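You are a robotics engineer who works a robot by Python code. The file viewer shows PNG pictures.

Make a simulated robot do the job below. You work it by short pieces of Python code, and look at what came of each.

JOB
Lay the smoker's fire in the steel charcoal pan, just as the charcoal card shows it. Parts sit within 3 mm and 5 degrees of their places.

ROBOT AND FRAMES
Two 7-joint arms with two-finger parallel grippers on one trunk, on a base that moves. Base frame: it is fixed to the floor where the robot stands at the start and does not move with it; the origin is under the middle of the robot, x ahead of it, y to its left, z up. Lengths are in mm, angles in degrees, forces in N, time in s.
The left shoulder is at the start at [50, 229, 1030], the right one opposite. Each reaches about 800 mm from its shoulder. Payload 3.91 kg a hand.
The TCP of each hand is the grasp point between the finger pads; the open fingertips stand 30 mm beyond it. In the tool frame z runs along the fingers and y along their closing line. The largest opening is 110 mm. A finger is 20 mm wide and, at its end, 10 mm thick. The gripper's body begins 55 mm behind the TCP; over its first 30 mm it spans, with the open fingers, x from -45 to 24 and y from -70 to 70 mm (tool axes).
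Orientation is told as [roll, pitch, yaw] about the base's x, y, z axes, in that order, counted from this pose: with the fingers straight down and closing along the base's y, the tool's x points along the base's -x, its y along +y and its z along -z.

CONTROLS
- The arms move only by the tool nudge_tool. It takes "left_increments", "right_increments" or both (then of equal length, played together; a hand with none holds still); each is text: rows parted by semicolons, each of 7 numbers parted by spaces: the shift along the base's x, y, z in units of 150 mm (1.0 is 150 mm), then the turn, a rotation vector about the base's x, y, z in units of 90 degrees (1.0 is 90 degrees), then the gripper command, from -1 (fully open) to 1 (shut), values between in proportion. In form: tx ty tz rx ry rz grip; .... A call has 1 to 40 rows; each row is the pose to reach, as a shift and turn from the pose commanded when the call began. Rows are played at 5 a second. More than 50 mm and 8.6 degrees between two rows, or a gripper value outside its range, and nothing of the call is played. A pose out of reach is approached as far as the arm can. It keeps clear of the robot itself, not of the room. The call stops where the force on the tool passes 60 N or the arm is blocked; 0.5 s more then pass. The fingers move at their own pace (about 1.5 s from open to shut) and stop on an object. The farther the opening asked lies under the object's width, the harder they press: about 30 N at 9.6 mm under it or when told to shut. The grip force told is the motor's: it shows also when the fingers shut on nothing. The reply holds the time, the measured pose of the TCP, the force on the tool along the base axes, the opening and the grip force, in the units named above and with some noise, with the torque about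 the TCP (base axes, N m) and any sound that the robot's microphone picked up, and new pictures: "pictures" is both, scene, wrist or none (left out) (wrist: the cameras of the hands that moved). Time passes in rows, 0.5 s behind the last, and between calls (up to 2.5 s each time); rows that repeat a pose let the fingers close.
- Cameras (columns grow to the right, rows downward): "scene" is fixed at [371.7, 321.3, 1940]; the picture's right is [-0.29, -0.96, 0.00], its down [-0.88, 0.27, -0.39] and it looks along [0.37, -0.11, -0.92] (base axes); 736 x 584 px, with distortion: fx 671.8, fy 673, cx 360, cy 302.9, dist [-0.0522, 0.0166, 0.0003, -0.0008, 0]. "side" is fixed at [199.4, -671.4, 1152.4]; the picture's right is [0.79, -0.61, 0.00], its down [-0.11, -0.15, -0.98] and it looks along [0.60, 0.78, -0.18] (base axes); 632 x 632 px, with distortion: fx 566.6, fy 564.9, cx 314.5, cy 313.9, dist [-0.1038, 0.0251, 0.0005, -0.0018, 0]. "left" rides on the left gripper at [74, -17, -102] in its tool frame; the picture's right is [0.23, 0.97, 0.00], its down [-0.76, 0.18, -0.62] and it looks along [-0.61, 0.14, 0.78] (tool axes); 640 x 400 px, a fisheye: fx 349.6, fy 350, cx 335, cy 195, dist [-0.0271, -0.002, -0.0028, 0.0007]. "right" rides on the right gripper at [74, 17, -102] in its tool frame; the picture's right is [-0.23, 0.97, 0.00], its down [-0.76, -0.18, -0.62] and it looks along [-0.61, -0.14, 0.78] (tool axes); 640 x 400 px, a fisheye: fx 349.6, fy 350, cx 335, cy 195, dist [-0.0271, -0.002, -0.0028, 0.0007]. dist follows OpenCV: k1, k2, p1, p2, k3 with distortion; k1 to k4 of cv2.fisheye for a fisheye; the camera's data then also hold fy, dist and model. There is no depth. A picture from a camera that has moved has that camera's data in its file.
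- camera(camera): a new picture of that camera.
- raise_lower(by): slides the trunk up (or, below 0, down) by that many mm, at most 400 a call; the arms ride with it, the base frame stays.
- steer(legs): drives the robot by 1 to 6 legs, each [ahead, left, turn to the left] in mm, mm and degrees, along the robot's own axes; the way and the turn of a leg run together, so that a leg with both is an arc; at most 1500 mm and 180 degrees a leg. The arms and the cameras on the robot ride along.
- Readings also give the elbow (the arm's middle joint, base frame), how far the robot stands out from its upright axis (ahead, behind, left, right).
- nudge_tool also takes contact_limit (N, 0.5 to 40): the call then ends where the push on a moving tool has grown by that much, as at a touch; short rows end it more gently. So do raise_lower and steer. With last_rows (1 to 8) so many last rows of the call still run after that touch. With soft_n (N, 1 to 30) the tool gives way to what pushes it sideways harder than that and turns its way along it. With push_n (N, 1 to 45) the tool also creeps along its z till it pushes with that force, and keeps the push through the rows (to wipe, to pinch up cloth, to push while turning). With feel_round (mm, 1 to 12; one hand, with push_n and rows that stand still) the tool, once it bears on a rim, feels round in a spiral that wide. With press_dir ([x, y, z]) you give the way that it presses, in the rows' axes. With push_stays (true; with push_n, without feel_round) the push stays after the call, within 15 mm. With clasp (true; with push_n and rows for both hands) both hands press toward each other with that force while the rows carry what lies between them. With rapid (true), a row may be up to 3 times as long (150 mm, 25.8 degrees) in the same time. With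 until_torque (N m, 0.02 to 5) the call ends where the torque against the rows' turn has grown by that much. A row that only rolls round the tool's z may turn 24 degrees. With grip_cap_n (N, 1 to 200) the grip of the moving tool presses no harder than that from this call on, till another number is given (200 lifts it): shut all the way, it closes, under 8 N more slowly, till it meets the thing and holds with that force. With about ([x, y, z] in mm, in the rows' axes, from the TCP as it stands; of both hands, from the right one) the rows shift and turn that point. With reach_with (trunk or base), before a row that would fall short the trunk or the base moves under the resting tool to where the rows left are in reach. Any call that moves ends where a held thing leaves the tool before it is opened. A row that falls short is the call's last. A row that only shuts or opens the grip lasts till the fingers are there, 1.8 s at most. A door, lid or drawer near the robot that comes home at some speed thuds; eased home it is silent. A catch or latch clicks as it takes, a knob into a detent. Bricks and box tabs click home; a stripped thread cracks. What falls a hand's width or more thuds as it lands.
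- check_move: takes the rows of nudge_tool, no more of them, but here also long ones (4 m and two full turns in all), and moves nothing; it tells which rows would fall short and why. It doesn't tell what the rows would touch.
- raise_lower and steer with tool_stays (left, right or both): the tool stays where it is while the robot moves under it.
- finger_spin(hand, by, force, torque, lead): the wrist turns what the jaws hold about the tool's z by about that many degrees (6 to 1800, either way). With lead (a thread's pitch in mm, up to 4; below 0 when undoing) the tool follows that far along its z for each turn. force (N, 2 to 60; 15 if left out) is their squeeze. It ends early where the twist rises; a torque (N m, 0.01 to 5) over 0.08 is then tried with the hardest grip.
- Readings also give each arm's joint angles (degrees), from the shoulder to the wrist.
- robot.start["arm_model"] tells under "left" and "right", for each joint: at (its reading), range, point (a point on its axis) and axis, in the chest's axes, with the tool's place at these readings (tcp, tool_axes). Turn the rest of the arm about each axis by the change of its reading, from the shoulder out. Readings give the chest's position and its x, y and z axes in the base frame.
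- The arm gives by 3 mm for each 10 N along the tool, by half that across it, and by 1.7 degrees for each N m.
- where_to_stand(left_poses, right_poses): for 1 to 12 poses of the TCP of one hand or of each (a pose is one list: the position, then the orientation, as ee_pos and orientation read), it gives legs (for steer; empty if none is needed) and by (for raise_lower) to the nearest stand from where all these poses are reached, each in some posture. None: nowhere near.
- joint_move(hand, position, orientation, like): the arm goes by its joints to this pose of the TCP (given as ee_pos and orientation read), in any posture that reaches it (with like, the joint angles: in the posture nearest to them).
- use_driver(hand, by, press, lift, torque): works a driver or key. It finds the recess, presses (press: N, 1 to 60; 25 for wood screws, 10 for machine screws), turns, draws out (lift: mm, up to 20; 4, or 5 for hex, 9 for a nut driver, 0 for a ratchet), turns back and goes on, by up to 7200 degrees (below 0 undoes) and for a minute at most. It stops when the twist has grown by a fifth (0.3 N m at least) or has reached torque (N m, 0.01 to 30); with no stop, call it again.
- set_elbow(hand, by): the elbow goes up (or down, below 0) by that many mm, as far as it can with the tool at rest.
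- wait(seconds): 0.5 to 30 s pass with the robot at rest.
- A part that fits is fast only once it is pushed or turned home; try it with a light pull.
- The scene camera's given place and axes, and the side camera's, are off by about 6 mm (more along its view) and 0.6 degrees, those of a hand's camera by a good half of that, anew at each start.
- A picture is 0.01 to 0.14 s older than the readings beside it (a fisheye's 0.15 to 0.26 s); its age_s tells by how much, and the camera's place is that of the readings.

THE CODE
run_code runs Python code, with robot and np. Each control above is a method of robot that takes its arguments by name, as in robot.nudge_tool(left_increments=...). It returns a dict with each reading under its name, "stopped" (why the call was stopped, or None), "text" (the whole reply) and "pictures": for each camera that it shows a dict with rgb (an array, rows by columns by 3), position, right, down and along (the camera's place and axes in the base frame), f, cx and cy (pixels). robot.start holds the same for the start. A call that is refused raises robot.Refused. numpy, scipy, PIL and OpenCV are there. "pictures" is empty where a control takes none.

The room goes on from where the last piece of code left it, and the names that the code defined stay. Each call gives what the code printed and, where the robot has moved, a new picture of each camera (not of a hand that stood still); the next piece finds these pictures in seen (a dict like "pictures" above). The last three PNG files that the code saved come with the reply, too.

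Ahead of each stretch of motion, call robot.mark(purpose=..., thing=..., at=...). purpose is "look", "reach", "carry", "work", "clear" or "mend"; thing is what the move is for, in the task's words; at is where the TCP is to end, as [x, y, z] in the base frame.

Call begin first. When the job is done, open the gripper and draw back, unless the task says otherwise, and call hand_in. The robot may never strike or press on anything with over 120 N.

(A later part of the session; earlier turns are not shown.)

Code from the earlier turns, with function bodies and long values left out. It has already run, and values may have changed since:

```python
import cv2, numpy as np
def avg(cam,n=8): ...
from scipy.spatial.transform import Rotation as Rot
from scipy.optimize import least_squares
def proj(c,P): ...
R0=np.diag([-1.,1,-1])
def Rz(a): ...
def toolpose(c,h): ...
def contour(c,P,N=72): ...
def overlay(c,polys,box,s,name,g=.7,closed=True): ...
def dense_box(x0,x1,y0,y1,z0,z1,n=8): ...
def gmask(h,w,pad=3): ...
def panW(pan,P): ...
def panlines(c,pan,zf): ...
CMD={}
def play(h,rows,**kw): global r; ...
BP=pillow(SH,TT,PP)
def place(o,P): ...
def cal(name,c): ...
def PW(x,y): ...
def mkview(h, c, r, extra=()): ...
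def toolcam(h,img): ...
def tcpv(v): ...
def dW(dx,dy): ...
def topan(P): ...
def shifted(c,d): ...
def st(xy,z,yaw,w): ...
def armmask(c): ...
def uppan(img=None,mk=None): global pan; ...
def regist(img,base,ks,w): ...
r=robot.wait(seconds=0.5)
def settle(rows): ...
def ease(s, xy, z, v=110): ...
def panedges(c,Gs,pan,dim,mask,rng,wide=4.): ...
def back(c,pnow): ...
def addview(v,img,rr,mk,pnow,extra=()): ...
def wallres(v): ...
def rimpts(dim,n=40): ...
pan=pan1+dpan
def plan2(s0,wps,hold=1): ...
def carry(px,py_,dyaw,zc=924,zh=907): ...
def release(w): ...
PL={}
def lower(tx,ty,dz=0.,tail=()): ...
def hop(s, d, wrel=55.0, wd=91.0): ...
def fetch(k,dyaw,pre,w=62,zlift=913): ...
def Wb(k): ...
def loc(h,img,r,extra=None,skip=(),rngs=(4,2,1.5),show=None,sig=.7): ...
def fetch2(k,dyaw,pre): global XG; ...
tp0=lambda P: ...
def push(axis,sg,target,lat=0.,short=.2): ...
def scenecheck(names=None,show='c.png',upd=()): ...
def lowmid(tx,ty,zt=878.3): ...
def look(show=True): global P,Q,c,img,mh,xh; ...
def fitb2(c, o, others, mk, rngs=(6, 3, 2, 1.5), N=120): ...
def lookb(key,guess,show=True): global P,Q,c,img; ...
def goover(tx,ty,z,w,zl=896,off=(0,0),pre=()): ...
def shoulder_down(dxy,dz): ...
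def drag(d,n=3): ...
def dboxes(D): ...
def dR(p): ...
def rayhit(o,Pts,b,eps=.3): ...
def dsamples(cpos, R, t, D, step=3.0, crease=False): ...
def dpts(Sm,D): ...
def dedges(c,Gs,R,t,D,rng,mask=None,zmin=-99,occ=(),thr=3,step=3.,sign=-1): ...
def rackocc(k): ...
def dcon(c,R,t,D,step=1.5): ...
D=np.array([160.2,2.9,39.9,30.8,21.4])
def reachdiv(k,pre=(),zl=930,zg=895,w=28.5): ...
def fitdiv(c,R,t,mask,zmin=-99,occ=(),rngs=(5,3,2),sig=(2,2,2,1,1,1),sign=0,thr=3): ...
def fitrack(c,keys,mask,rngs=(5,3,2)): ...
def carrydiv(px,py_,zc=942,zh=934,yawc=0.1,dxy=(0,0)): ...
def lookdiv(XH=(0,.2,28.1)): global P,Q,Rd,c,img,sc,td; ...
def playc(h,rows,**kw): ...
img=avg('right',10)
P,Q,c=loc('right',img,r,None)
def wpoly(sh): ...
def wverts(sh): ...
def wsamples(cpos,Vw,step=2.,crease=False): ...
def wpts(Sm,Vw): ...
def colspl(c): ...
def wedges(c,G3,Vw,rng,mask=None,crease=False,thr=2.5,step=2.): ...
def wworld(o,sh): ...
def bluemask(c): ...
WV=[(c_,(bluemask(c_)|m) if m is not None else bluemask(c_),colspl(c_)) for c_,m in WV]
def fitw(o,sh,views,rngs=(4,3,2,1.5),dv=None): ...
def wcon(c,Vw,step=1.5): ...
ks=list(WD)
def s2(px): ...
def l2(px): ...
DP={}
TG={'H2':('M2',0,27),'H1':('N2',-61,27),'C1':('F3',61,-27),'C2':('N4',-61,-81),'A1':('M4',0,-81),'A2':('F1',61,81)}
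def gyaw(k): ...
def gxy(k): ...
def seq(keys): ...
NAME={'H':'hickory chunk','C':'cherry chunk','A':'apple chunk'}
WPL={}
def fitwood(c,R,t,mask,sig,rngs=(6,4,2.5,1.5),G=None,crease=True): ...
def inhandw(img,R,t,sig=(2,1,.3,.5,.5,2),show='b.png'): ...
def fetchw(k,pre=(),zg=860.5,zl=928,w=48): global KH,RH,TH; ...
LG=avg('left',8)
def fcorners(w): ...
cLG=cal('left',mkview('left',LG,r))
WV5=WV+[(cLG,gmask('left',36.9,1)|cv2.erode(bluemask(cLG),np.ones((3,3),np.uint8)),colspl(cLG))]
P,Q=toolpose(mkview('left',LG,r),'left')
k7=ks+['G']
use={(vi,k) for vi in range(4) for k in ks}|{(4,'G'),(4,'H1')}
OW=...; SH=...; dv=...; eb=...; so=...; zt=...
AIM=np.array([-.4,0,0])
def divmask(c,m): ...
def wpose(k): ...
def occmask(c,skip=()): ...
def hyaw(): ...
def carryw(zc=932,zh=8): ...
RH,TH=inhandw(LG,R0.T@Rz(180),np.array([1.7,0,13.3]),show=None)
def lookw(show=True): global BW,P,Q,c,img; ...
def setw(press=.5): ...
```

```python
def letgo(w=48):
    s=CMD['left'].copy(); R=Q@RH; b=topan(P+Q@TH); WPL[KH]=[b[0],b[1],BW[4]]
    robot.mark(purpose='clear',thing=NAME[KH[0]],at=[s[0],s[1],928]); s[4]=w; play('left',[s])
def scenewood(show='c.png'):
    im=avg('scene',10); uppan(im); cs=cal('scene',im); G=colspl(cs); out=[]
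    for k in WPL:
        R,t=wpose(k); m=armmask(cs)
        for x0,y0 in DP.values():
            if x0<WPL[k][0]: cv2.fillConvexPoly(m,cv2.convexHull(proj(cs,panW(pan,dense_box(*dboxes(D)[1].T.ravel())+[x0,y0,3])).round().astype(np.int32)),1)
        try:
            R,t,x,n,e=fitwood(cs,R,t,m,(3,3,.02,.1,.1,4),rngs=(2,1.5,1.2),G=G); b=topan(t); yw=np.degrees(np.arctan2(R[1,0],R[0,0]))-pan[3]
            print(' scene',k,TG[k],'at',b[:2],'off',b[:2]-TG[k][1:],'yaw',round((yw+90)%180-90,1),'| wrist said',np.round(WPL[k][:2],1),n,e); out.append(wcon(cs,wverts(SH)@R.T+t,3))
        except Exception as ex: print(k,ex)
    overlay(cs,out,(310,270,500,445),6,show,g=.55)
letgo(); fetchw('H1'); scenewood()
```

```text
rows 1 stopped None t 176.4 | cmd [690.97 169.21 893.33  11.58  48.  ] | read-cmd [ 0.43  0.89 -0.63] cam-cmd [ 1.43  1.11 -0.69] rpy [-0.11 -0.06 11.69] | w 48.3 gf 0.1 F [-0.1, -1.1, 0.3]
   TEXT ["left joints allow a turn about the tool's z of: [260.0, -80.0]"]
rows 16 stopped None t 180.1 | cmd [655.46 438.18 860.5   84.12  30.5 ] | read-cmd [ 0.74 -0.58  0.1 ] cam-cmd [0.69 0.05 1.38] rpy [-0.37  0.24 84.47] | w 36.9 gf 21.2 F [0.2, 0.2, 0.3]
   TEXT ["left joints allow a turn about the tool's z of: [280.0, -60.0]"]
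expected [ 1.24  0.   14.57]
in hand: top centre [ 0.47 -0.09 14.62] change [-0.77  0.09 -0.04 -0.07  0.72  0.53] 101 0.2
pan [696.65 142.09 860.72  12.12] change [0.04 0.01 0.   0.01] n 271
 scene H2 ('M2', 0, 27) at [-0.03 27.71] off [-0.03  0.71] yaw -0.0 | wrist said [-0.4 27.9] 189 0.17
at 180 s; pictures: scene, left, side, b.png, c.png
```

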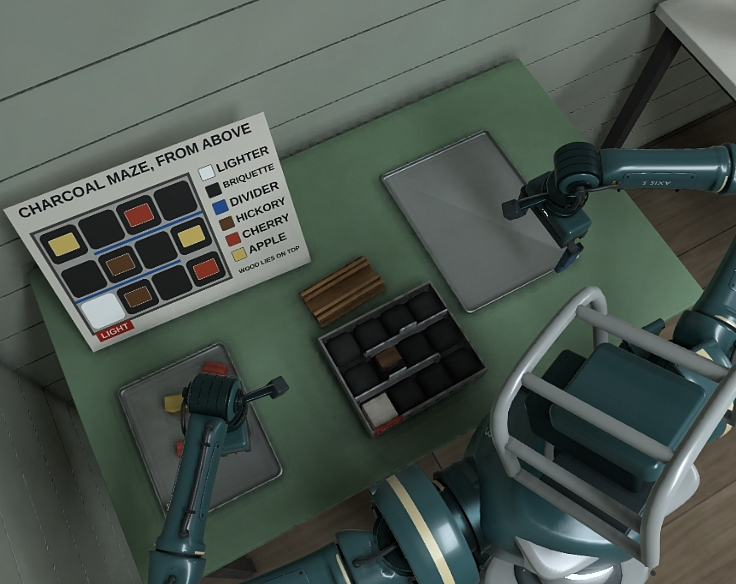

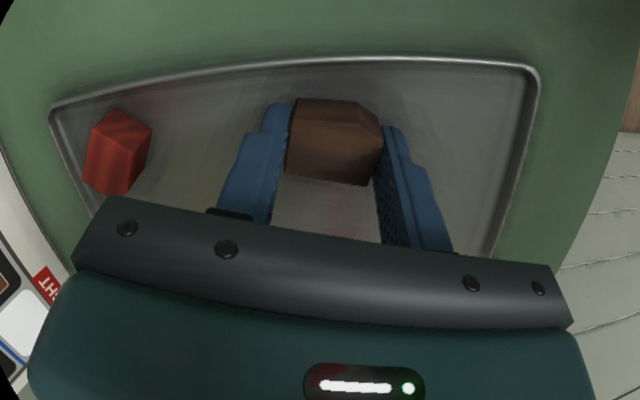

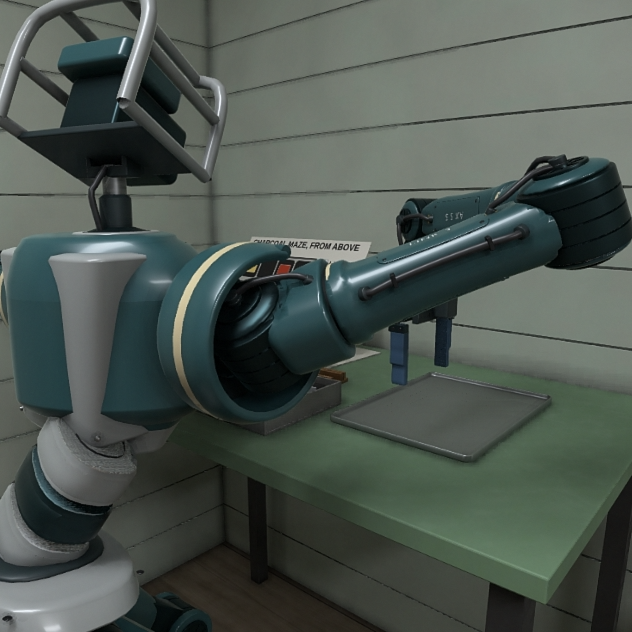

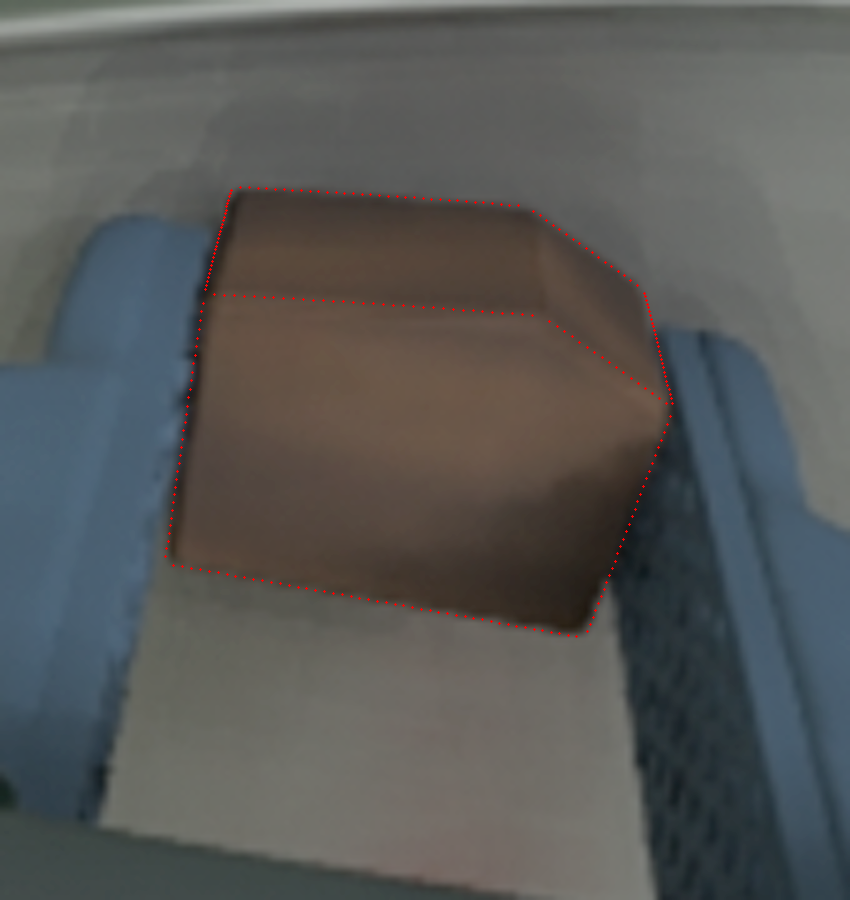

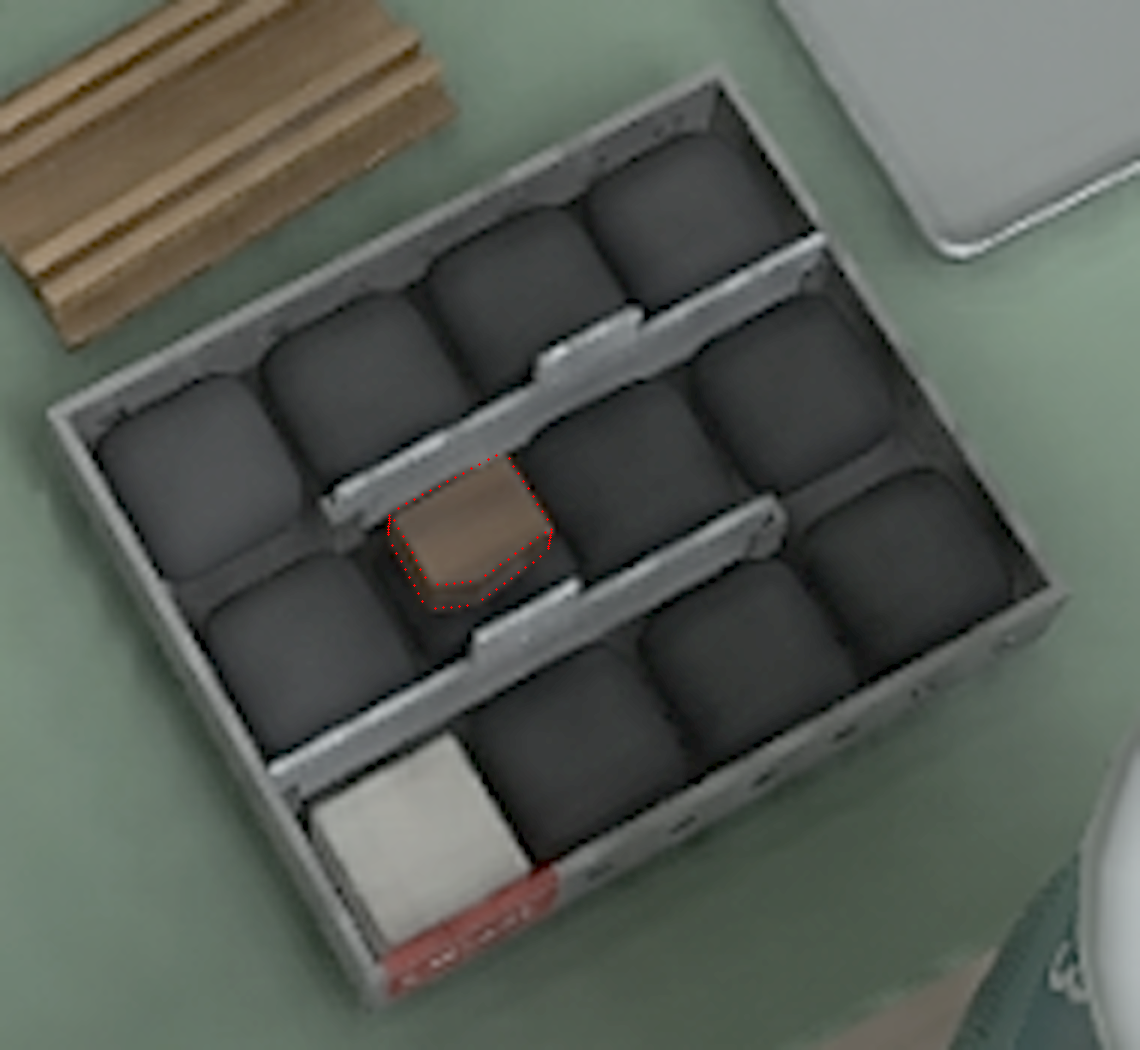

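```python
carryw(); lookw(False)
assert abs(BW[0]-TG[KH][1])<3.5 and abs(BW[1]-TG[KH][2])<3.5 and abs(BW[3])<2 and 1<BW[2]<9
setw(); lookw()
```

```text
rows 16 stopped None t 183.4 | cmd [631.39 155.78 902.38  11.59  30.5 ] | read-cmd [1.01 0.42 0.82] cam-cmd [ 0.84 -0.39  0.74] rpy [-0.26 -0.16 11.85] | w 36.6 gf 17.6 F [-0.6, 0.1, 0.2]
   TEXT ["left joints allow a turn about the tool's z of: [280.0, -70.0]"]
in hand: top centre [ 3.83 -0.04 14.66] change [ 3.36 -0.08 -0.   -0.    0.01 -0.27] 85 0.21
loc: rim 108 {'N3': 6, 'N2': 5, 'N4': 6, 'M4': 11} shift [-0.8  -0.49  0.12] in pan [-60.91  26.59  42.56] yaw-pan -0.25
chunk bottom centre in pan [-60.62  26.32   5.69] rpy [   0.26    0.84 -179.72]
rows 5 stopped None t 184.5 | cmd [630.78 156.48 892.99  11.59  30.5 ] | read-cmd [ 1.12 -0.68  2.11] cam-cmd [1.74 1.49 1.25] rpy [-0.16 -0.07 11.88] | w 36.6 gf 17.6 F [-1.5, 0.5, 3.9]
   TEXT ["left joints allow a turn about the tool's z of: [280.0, -70.0]"]
in hand: top centre [ 3.85 -0.11 14.66] change [ 3.38 -0.02 -0.    0.    0.01 -0.2 ] 73 0.2
loc: rim 106 {'N2': 5, 'M4': 10} shift [-1.26 -0.12 -0.34] in pan [-61.16  28.14  33.61] yaw-pan -0.23
chunk bottom centre in pan [-60.9   27.93  -3.26] rpy [   0.17    0.8  -179.7 ]
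at 185 s; pictures: scene, left, side, a.png
```

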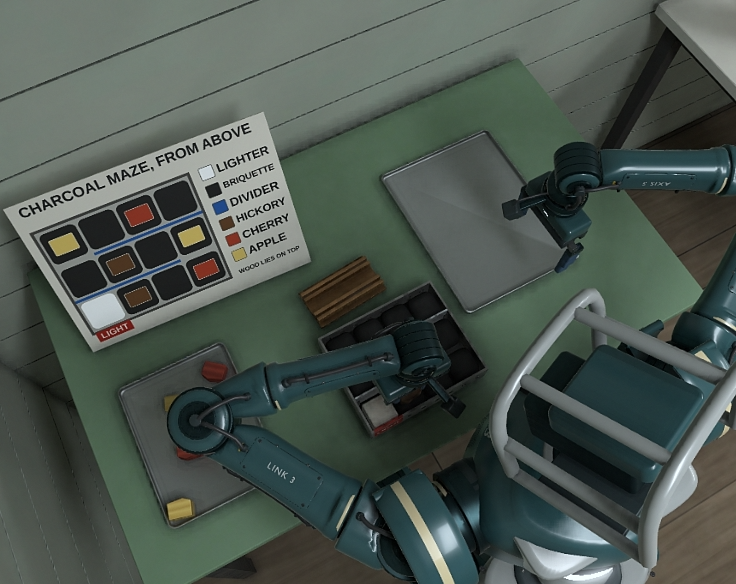

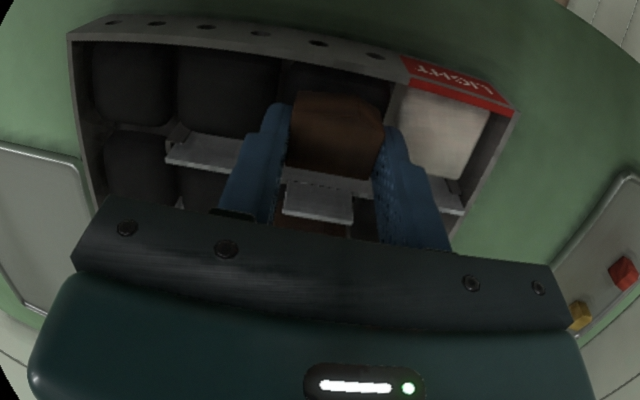

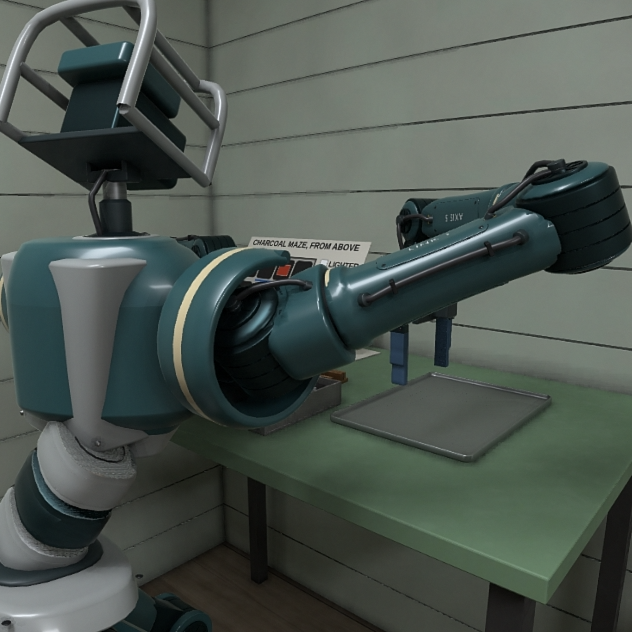

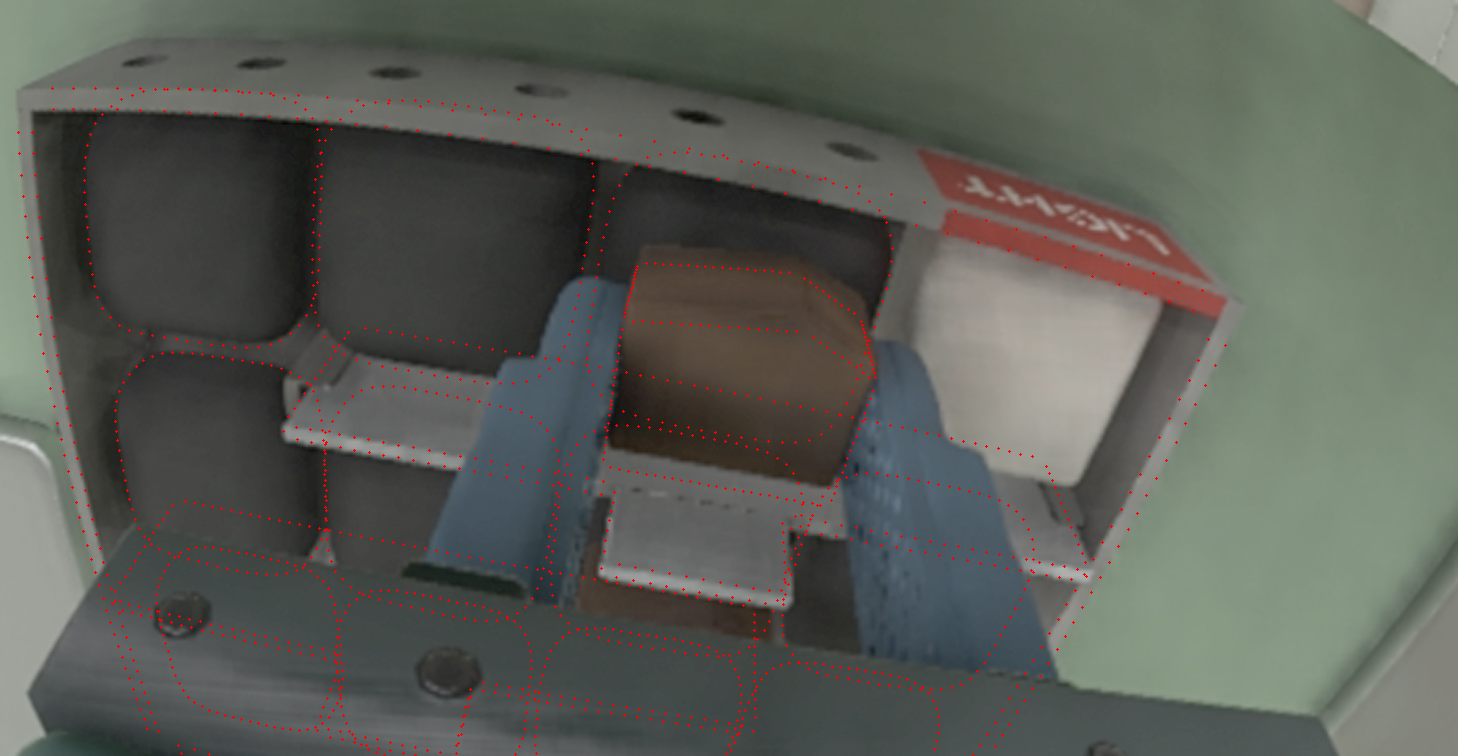

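```python
for z0 in(14.6,18):
    inhandw(img,RH,np.array([3.8-(z0-14.6)*.6,0,z0]),sig=(3,1,3,1,1,1),show=None)
RH,TH=inhandw(img,RH,np.array([3.8,0,14.6]),sig=(3,1,.3,.5,.5,1))
lookw(False)
sc=avg('scene',10); cs=cal('scene',sc); overlay(cs,[wcon(cs,wverts(SH)@(Q@RH).T+P+Q@TH,3)],(360,360,460,440),11,'c.png',g=.55)
```

```text
in hand: top centre [ 3.46 -0.05 15.21] change [-0.33  0.05 -0.61  0.02 -0.34 -0.1 ] 74 0.22
in hand: top centre [ 2.79 -0.07 15.81] change [ 1.    0.06  2.2  -0.09 -1.76 -0.06] 74 0.27
in hand: top centre [ 3.8  -0.05 14.76] change [ 0.    0.05 -0.16  0.05  0.03 -0.13] 74 0.2
in hand: top centre [ 3.8  -0.07 14.76] change [ 0.    0.02 -0.    0.    0.   -0.01] 71 0.22
loc: rim 105 {'M4': 10} shift [-1.24 -0.16 -0.38] in pan [-61.15  28.11  33.57] yaw-pan -0.23
chunk bottom centre in pan [-64.2   27.94  -3.45] rpy [   0.21    0.83 -179.83]
at 185 s; pictures: b.png, c.png
```

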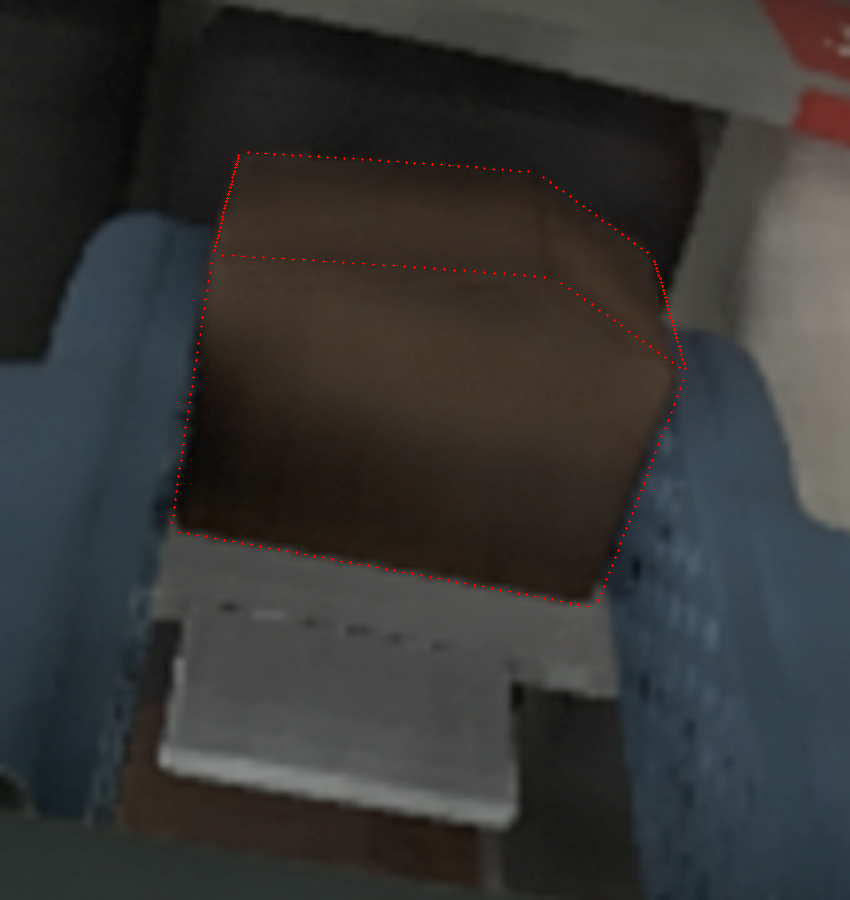

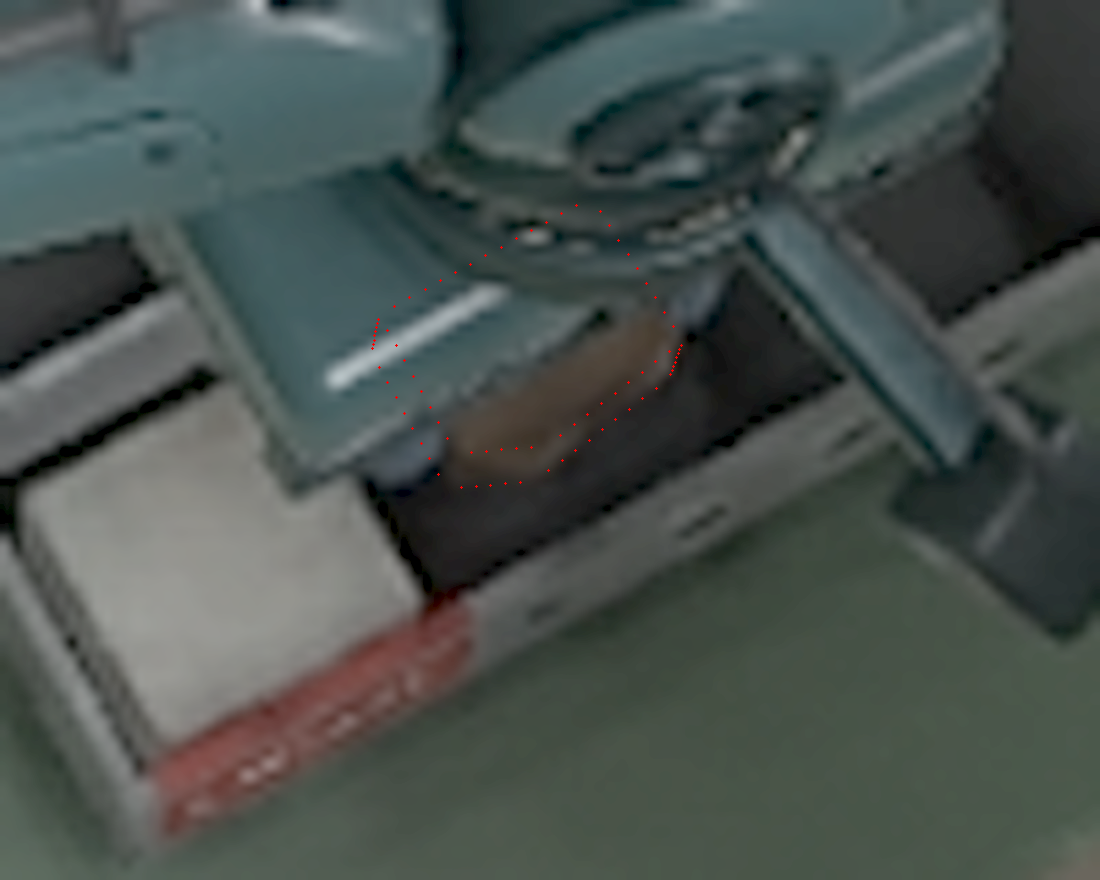

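```python
TH=np.array([3.4,-.05,15.3])
s=CMD['left'].copy(); xy=s[:2]+dW(2.7,-.7); robot.mark(purpose='mend',thing='hickory chunk',at=[xy[0],xy[1],893.6])
play('left',[st(s,s[2]+3.5,s[3],s[4]),st(xy,s[2]+4,s[3],s[4]),st(xy,s[2]+1.8,s[3],s[4])]+[st(xy,s[2]+.5,s[3],s[4])]*3); lookw(False)
sc=avg('scene',10); cs=cal('scene',sc); overlay(cs,[wcon(cs,wverts(SH)@(Q@RH).T+P+Q@TH,3)],(360,360,460,440),11,'c.png',g=.55)
```

```text
rows 6 stopped None t 185.8 | cmd [633.56 156.36 893.49  11.59  30.5 ] | read-cmd [ 0.44 -0.26  1.11] cam-cmd [ 0.43 -0.61  1.33] rpy [-0.31 -0.16 11.8 ] | w 36.6 gf 17.9 F [0.1, -0.9, 2.6]
   TEXT ["left joints allow a turn about the tool's z of: [270.0, -70.0]"]
in hand: top centre [ 3.47 -0.18 15.3 ] change [ 0.07  0.13 -0.    0.   -0.   -0.14] 76 0.24
loc: rim 107 {'N3': 5, 'N4': 6, 'M4': 7} shift [-0.24  0.1  -0.46] in pan [-58.56  26.83  33.53] yaw-pan -0.27
chunk bottom centre in pan [-61.15  26.61  -4.03] rpy [   0.29    0.93 -179.87]
at 186 s; pictures: scene, side, c.png
```

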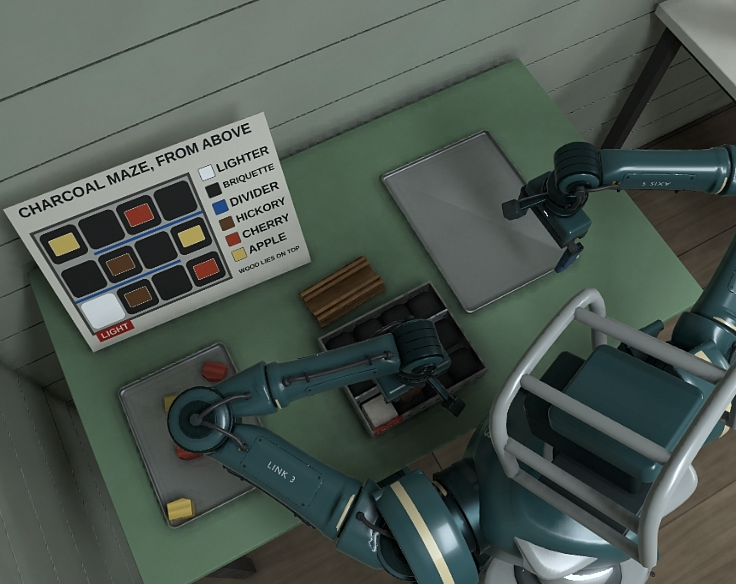

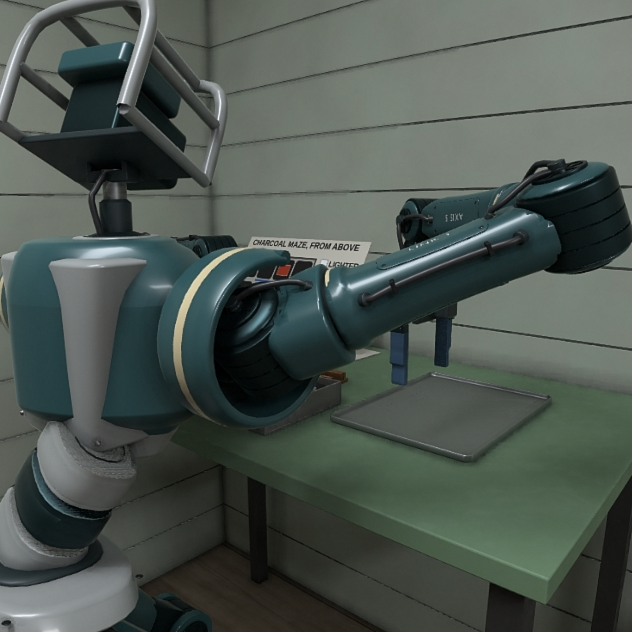

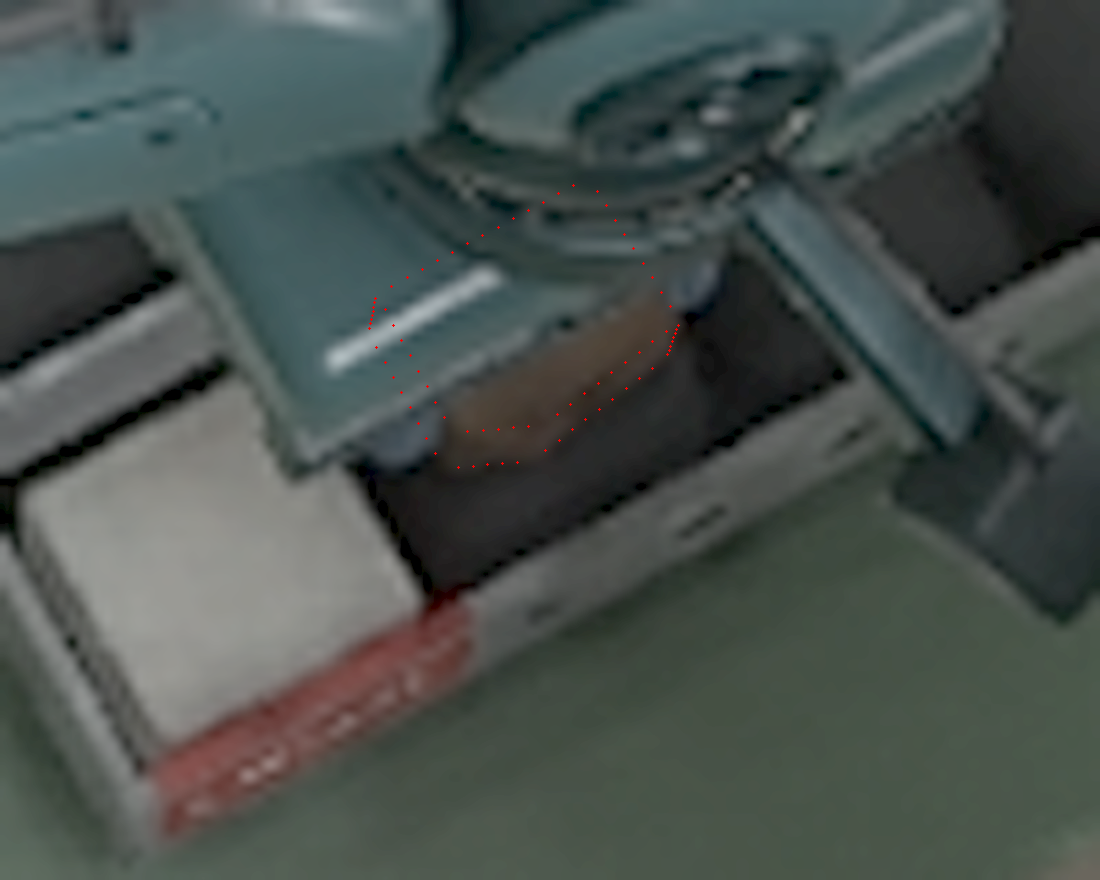

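```python
def lookw(show=True):
    global img,P,Q,c,BW,RH,TH
    img=avg('left',6); c0_=cal('left',mkview('left',img,r))
    R1,T1=inhandw(img,RH,TH,sig=(3,.5,.02,.1,.1,1),show=None); ct=toolcam('left',img)
    if abs(T1[0]-TH[0])>.8:
        print('  moved in the hand'); inhandw(img,R1,T1,sig=(3,1,3,1,1,1),show=None); RH,TH=R1,T1
    m=occmask(c0_); cv2.fillConvexPoly(m,cv2.convexHull(wcon(ct,wverts(SH)@RH.T+TH).round().astype(np.int32)),1); m=cv2.dilate(m,np.ones((9,9),np.uint8))
    P,Q,c=loc('left',img,r,m); R=Q@RH; t=P+Q@TH; b=topan(t+R@(AIM+[0,0,-SH[7]])); e=Rot.from_matrix(Rz(pan[3]).T@R).as_euler('xyz',degrees=True)
    BW=np.r_[b,(e[2]+90)%180-90,e[2]]; print('chunk bottom centre in pan',b,'rpy',e)
    if show: overlay(c,panlines(c,pan,-37)[:2]+[contour(c,place(Wb(k),BP))[3] for k in PL]+[wcon(c,wverts(SH)@R.T+t)]+[dcon(c,Rz(pan[3]),panW(pan,np.array([[x0,y0,3.]]))[0],D,3) for x0,y0 in DP.values()],(60,0,600,280),2.7,'a.png',g=.55)
letgo(); fetchw('C1',zg=863.5); scenewood()
```

```text
rows 1 stopped None t 186.4 | cmd [633.56 156.36 893.49  11.59  48.  ] | read-cmd [-0.36 -0.86  0.81] cam-cmd [1.39 0.17 0.16] rpy [-0.23 -0.17 11.83] | w 47.6 gf 0.0 F [-0.2, 0.8, 0.2]
   TEXT ["left joints allow a turn about the tool's z of: [270.0, -70.0]"]
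rows 14 stopped None t 189.7 | cmd [766.55 456.8  863.5  -29.65  30.5 ] | read-cmd [ 2.35  0.5  -0.2 ] cam-cmd [ 1.65 -0.31 -0.74] rpy [ -0.07   0.09 -29.46] | w 37.0 gf 18.1 F [0.0, 0.2, 0.9]
   TEXT ["left joints allow a turn about the tool's z of: [160.0, -180.0]"]
expected [ 3.16  0.   16.37]
in hand: top centre [ 2.56 -0.15 16.99] change [-0.6   0.15 -0.61  0.22  0.65 -0.35] 114 0.21
pan [696.62 142.08 860.72  12.14] change [-0.03 -0.01  0.    0.01] n 269
 scene H2 ('M2', 0, 27) at [ 0.04 27.7 ] off [0.04 0.7 ] yaw -0.0 | wrist said [-0.4 27.9] 187 0.19
 scene H1 ('N2', -61, 27) at [-61.4   26.23] off [-0.4  -0.77] yaw 1.3 | wrist said [-61.9  26.7] 182 0.19
at 190 s; pictures: scene, left, side, b.png, c.png
```

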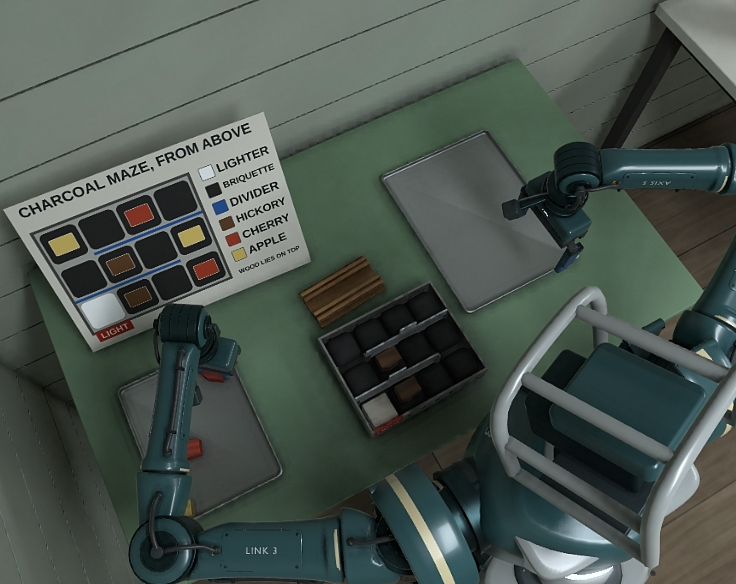

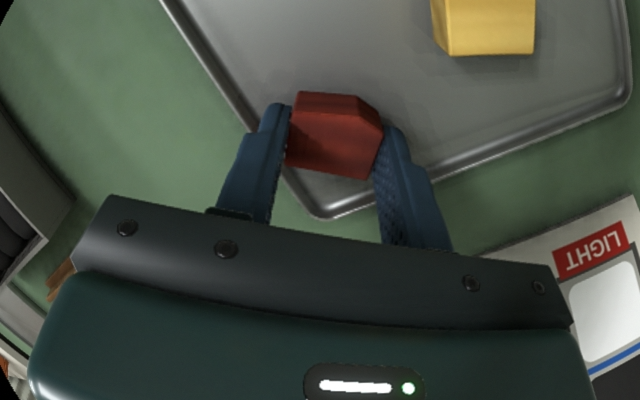

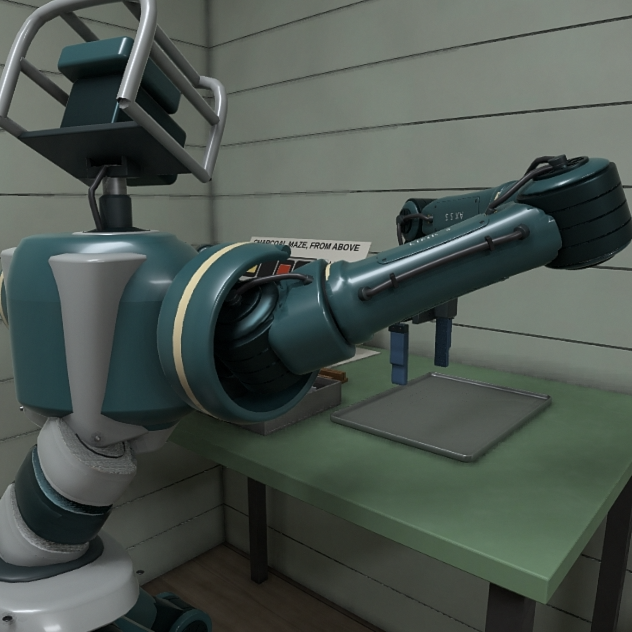

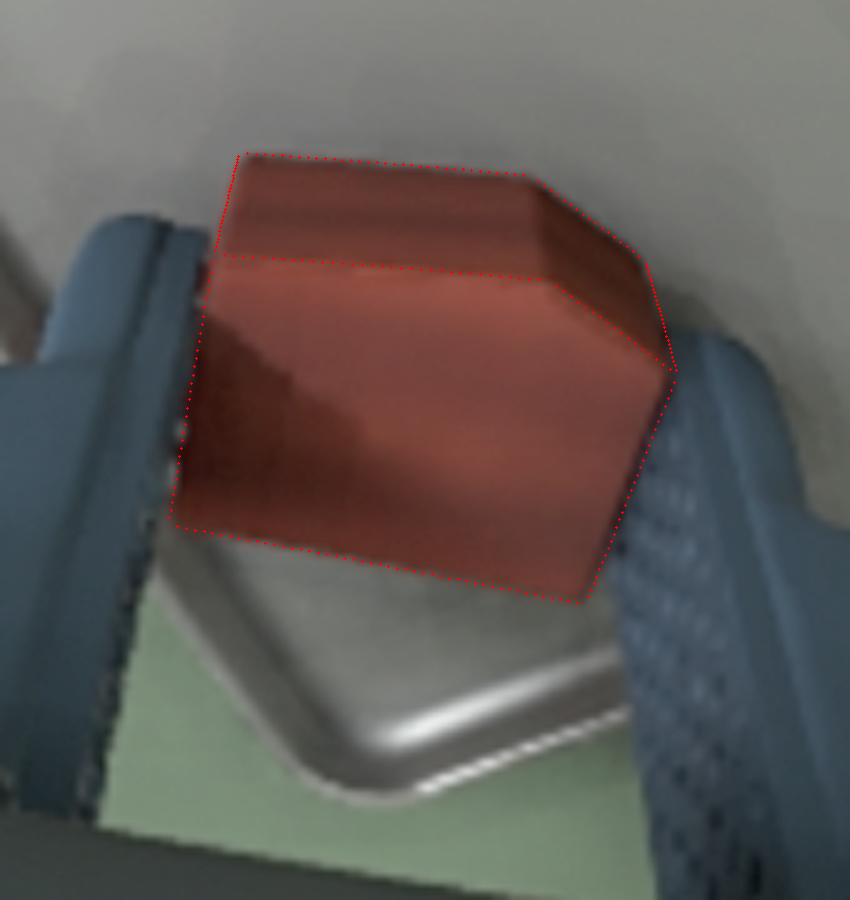

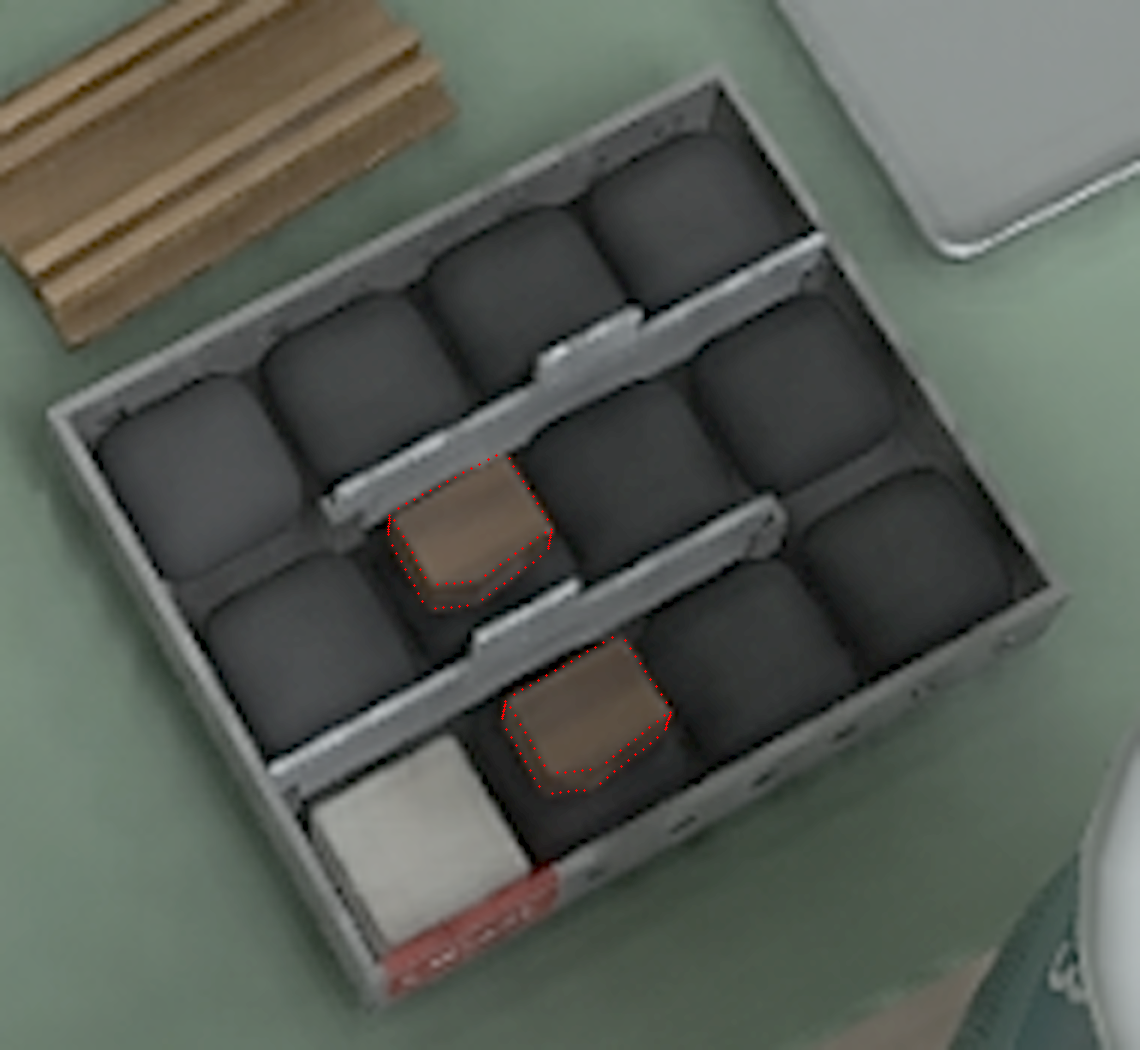

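```python
def setw(press=.3,bias=(-.3,-.7)):
    cell,px,py_=TG[KH]; tx=.7*px+.3*PL[cell][0]+bias[0]; ty=.7*py_+.3*PL[cell][1]+bias[1]; s=CMD['left']
    rows=ease(s,s[:2]+dW(tx-BW[0],ty-BW[1]),s[2]-(BW[2]+3.2)-press); play('left',np.r_[rows,rows[-1:],rows[-1:]])
def placew():
    T0=TH.copy(); carryw(); lookw()
    if abs(TH[0]-T0[0])>.8: print('slipped: look first'); return
    assert abs(BW[0]-TG[KH][1])<3.5 and abs(BW[1]-TG[KH][2])<3.5 and abs(BW[3])<2 and 1<BW[2]<9
    setw(); lookw()
placew()
```

```text
rows 14 stopped None t 192.6 | cmd [764.01 129.12 904.75  12.49  30.5 ] | read-cmd [-0.21  1.58  0.05] cam-cmd [-1.   -0.63  0.36] rpy [-0.19  0.17 12.6 ] | w 37.0 gf 18.5 F [0.2, -0.1, -0.2]
   TEXT ["left joints allow a turn about the tool's z of: [260.0, -80.0]"]
in hand: top centre [ 2.35 -0.15 16.99] change [-0.21 -0.01  0.    0.   -0.03  0.33] 114 0.21
loc: rim 119 {'F2': 8, 'F4': 12, 'F1': 29, 'M1': 16, 'M3': 16} shift [ 0.82 -1.6   1.27] in pan [ 63.13 -27.98  45.51] yaw-pan 0.36
chunk bottom centre in pan [ 61.13 -28.36   6.27] rpy [   0.41    0.52 -179.99]
rows 5 stopped None t 193.7 | cmd [763.54 129.53 894.99  12.49  30.5 ] | read-cmd [ 1.46 -0.63  0.71] cam-cmd [ 0.76  0.03 -0.32] rpy [-0.21  0.05 12.48] | w 37.0 gf 18.0 F [0.0, -0.7, 3.2]
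   TEXT ["left joints allow a turn about the tool's z of: [250.0, -80.0]"]
in hand: top centre [ 2.36 -0.14 16.99] change [-0.2  -0.01  0.    0.   -0.04  0.28] 114 0.2
loc: rim 109 {'F2': 6, 'F4': 12, 'F1': 28, 'M1': 16, 'M3': 15} shift [ 0.01 -0.25  0.52] in pan [ 63.77 -27.11  34.99] yaw-pan 0.3
chunk bottom centre in pan [ 61.81 -27.5   -4.25] rpy [  0.42   0.58 179.96]
at 194 s; pictures: scene, left, side, a.png
```

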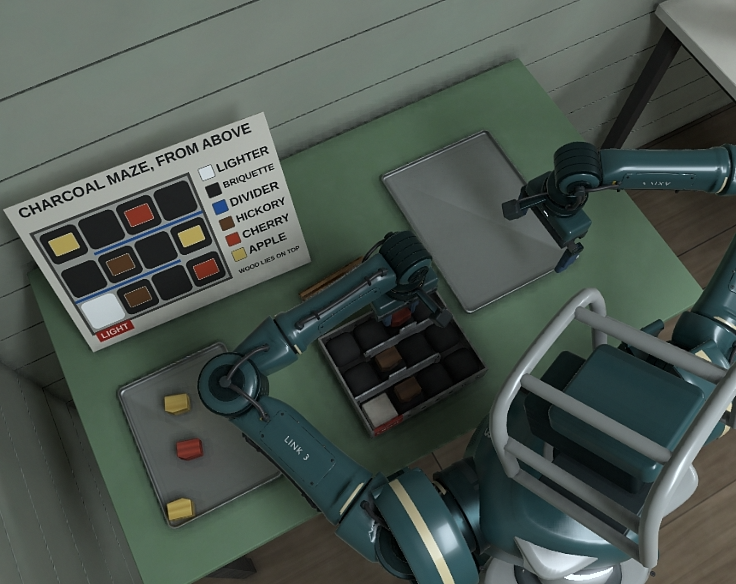

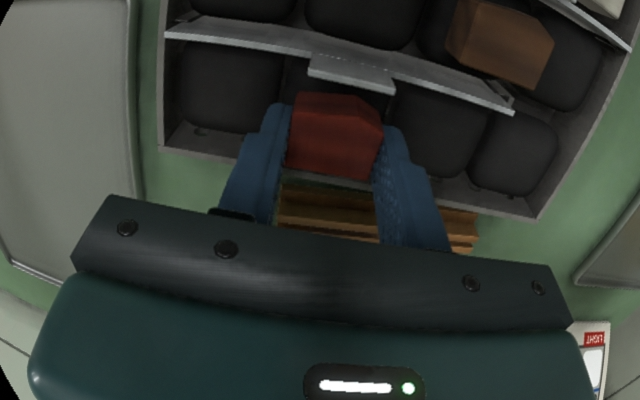

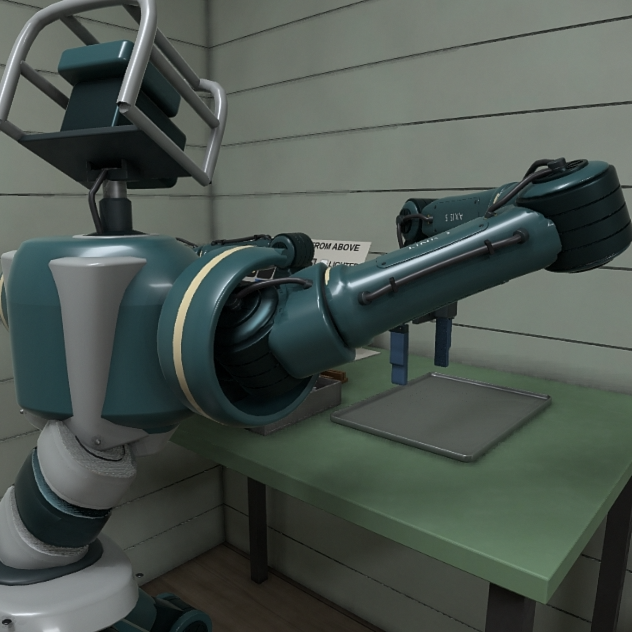

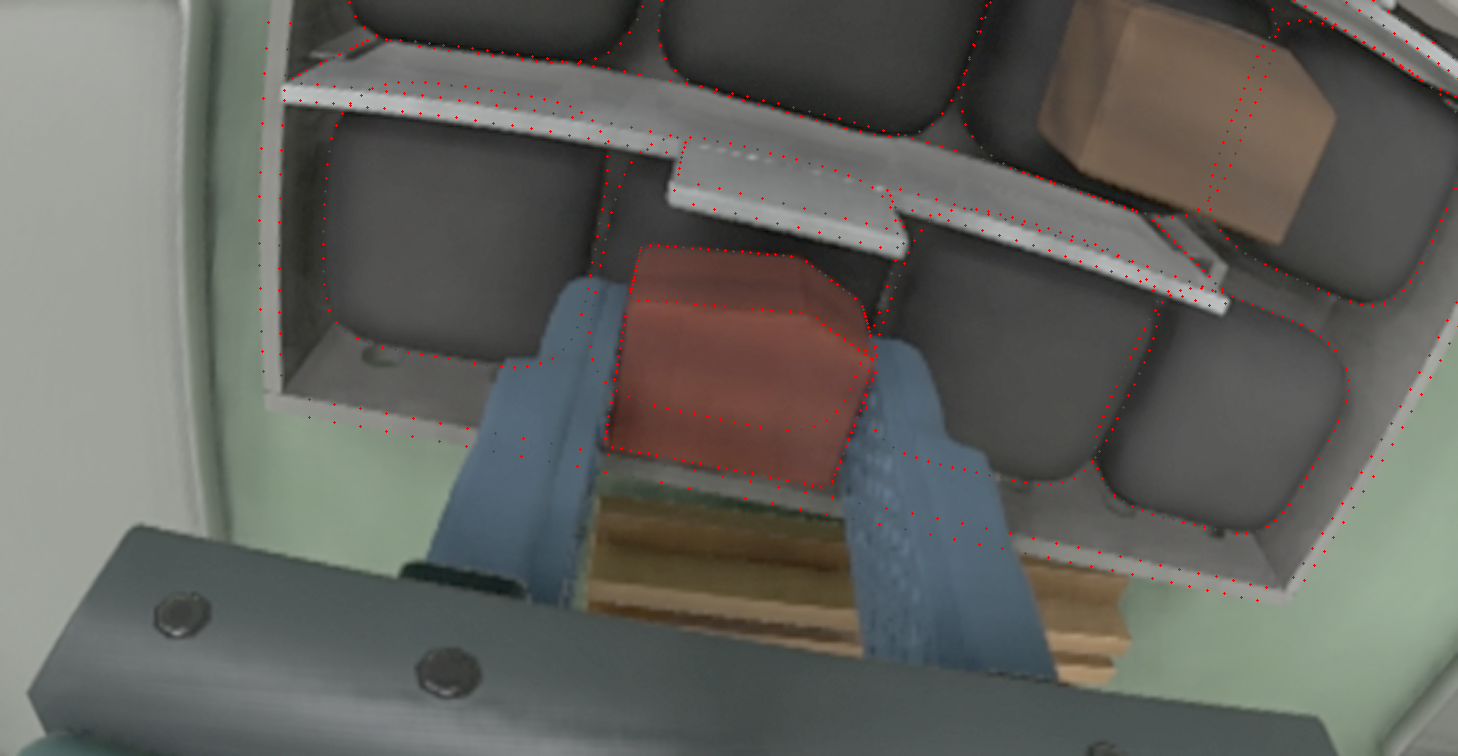

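```python
letgo(); fetchw('C2',zg=862,zl=930); scenewood()
```

```text
rows 1 stopped None t 194.3 | cmd [763.54 129.53 894.99  12.49  48.  ] | read-cmd [ 0.86 -0.33 -0.39] cam-cmd [ 1.61 -0.63  0.29] rpy [-0.21  0.12 12.53] | w 48.0 gf 0.1 F [0.7, 0.1, -0.3]
   TEXT ["left joints allow a turn about the tool's z of: [250.0, -80.0]"]
rows 16 stopped None t 198.0 | cmd [648.87 524.98 862.    -5.42  30.5 ] | read-cmd [ 0.43 -0.28 -0.2 ] cam-cmd [ 0.59 -0.09  0.15] rpy [-0.   -0.27 -5.31] | w 36.9 gf 18.4 F [0.3, -0.7, 1.1]
   TEXT ["left joints allow a turn about the tool's z of: [170.0, -160.0]"]
expected [ 2.09  0.   15.3 ]
in hand: top centre [ 1.21 -0.16 15.63] change [-0.88  0.16 -0.33  0.05  0.12 -0.22] 106 0.2
pan [696.66 142.07 860.72  12.12] change [ 0.04 -0.01  0.   -0.02] n 270
 scene H2 ('M2', 0, 27) at [-0.04 27.67] off [-0.04  0.67] yaw -0.1 | wrist said [-0.4 27.9] 174 0.17
 scene H1 ('N2', -61, 27) at [-61.48  26.22] off [-0.48 -0.78] yaw 1.2 | wrist said [-61.9  26.7] 175 0.19
 scene C1 ('F3', 61, -27) at [ 60.92 -27.58] off [-0.08 -0.58] yaw 1.0 | wrist said [ 61.2 -27.3] 199 0.11
at 198 s; pictures: scene, left, side, b.png, c.png
```

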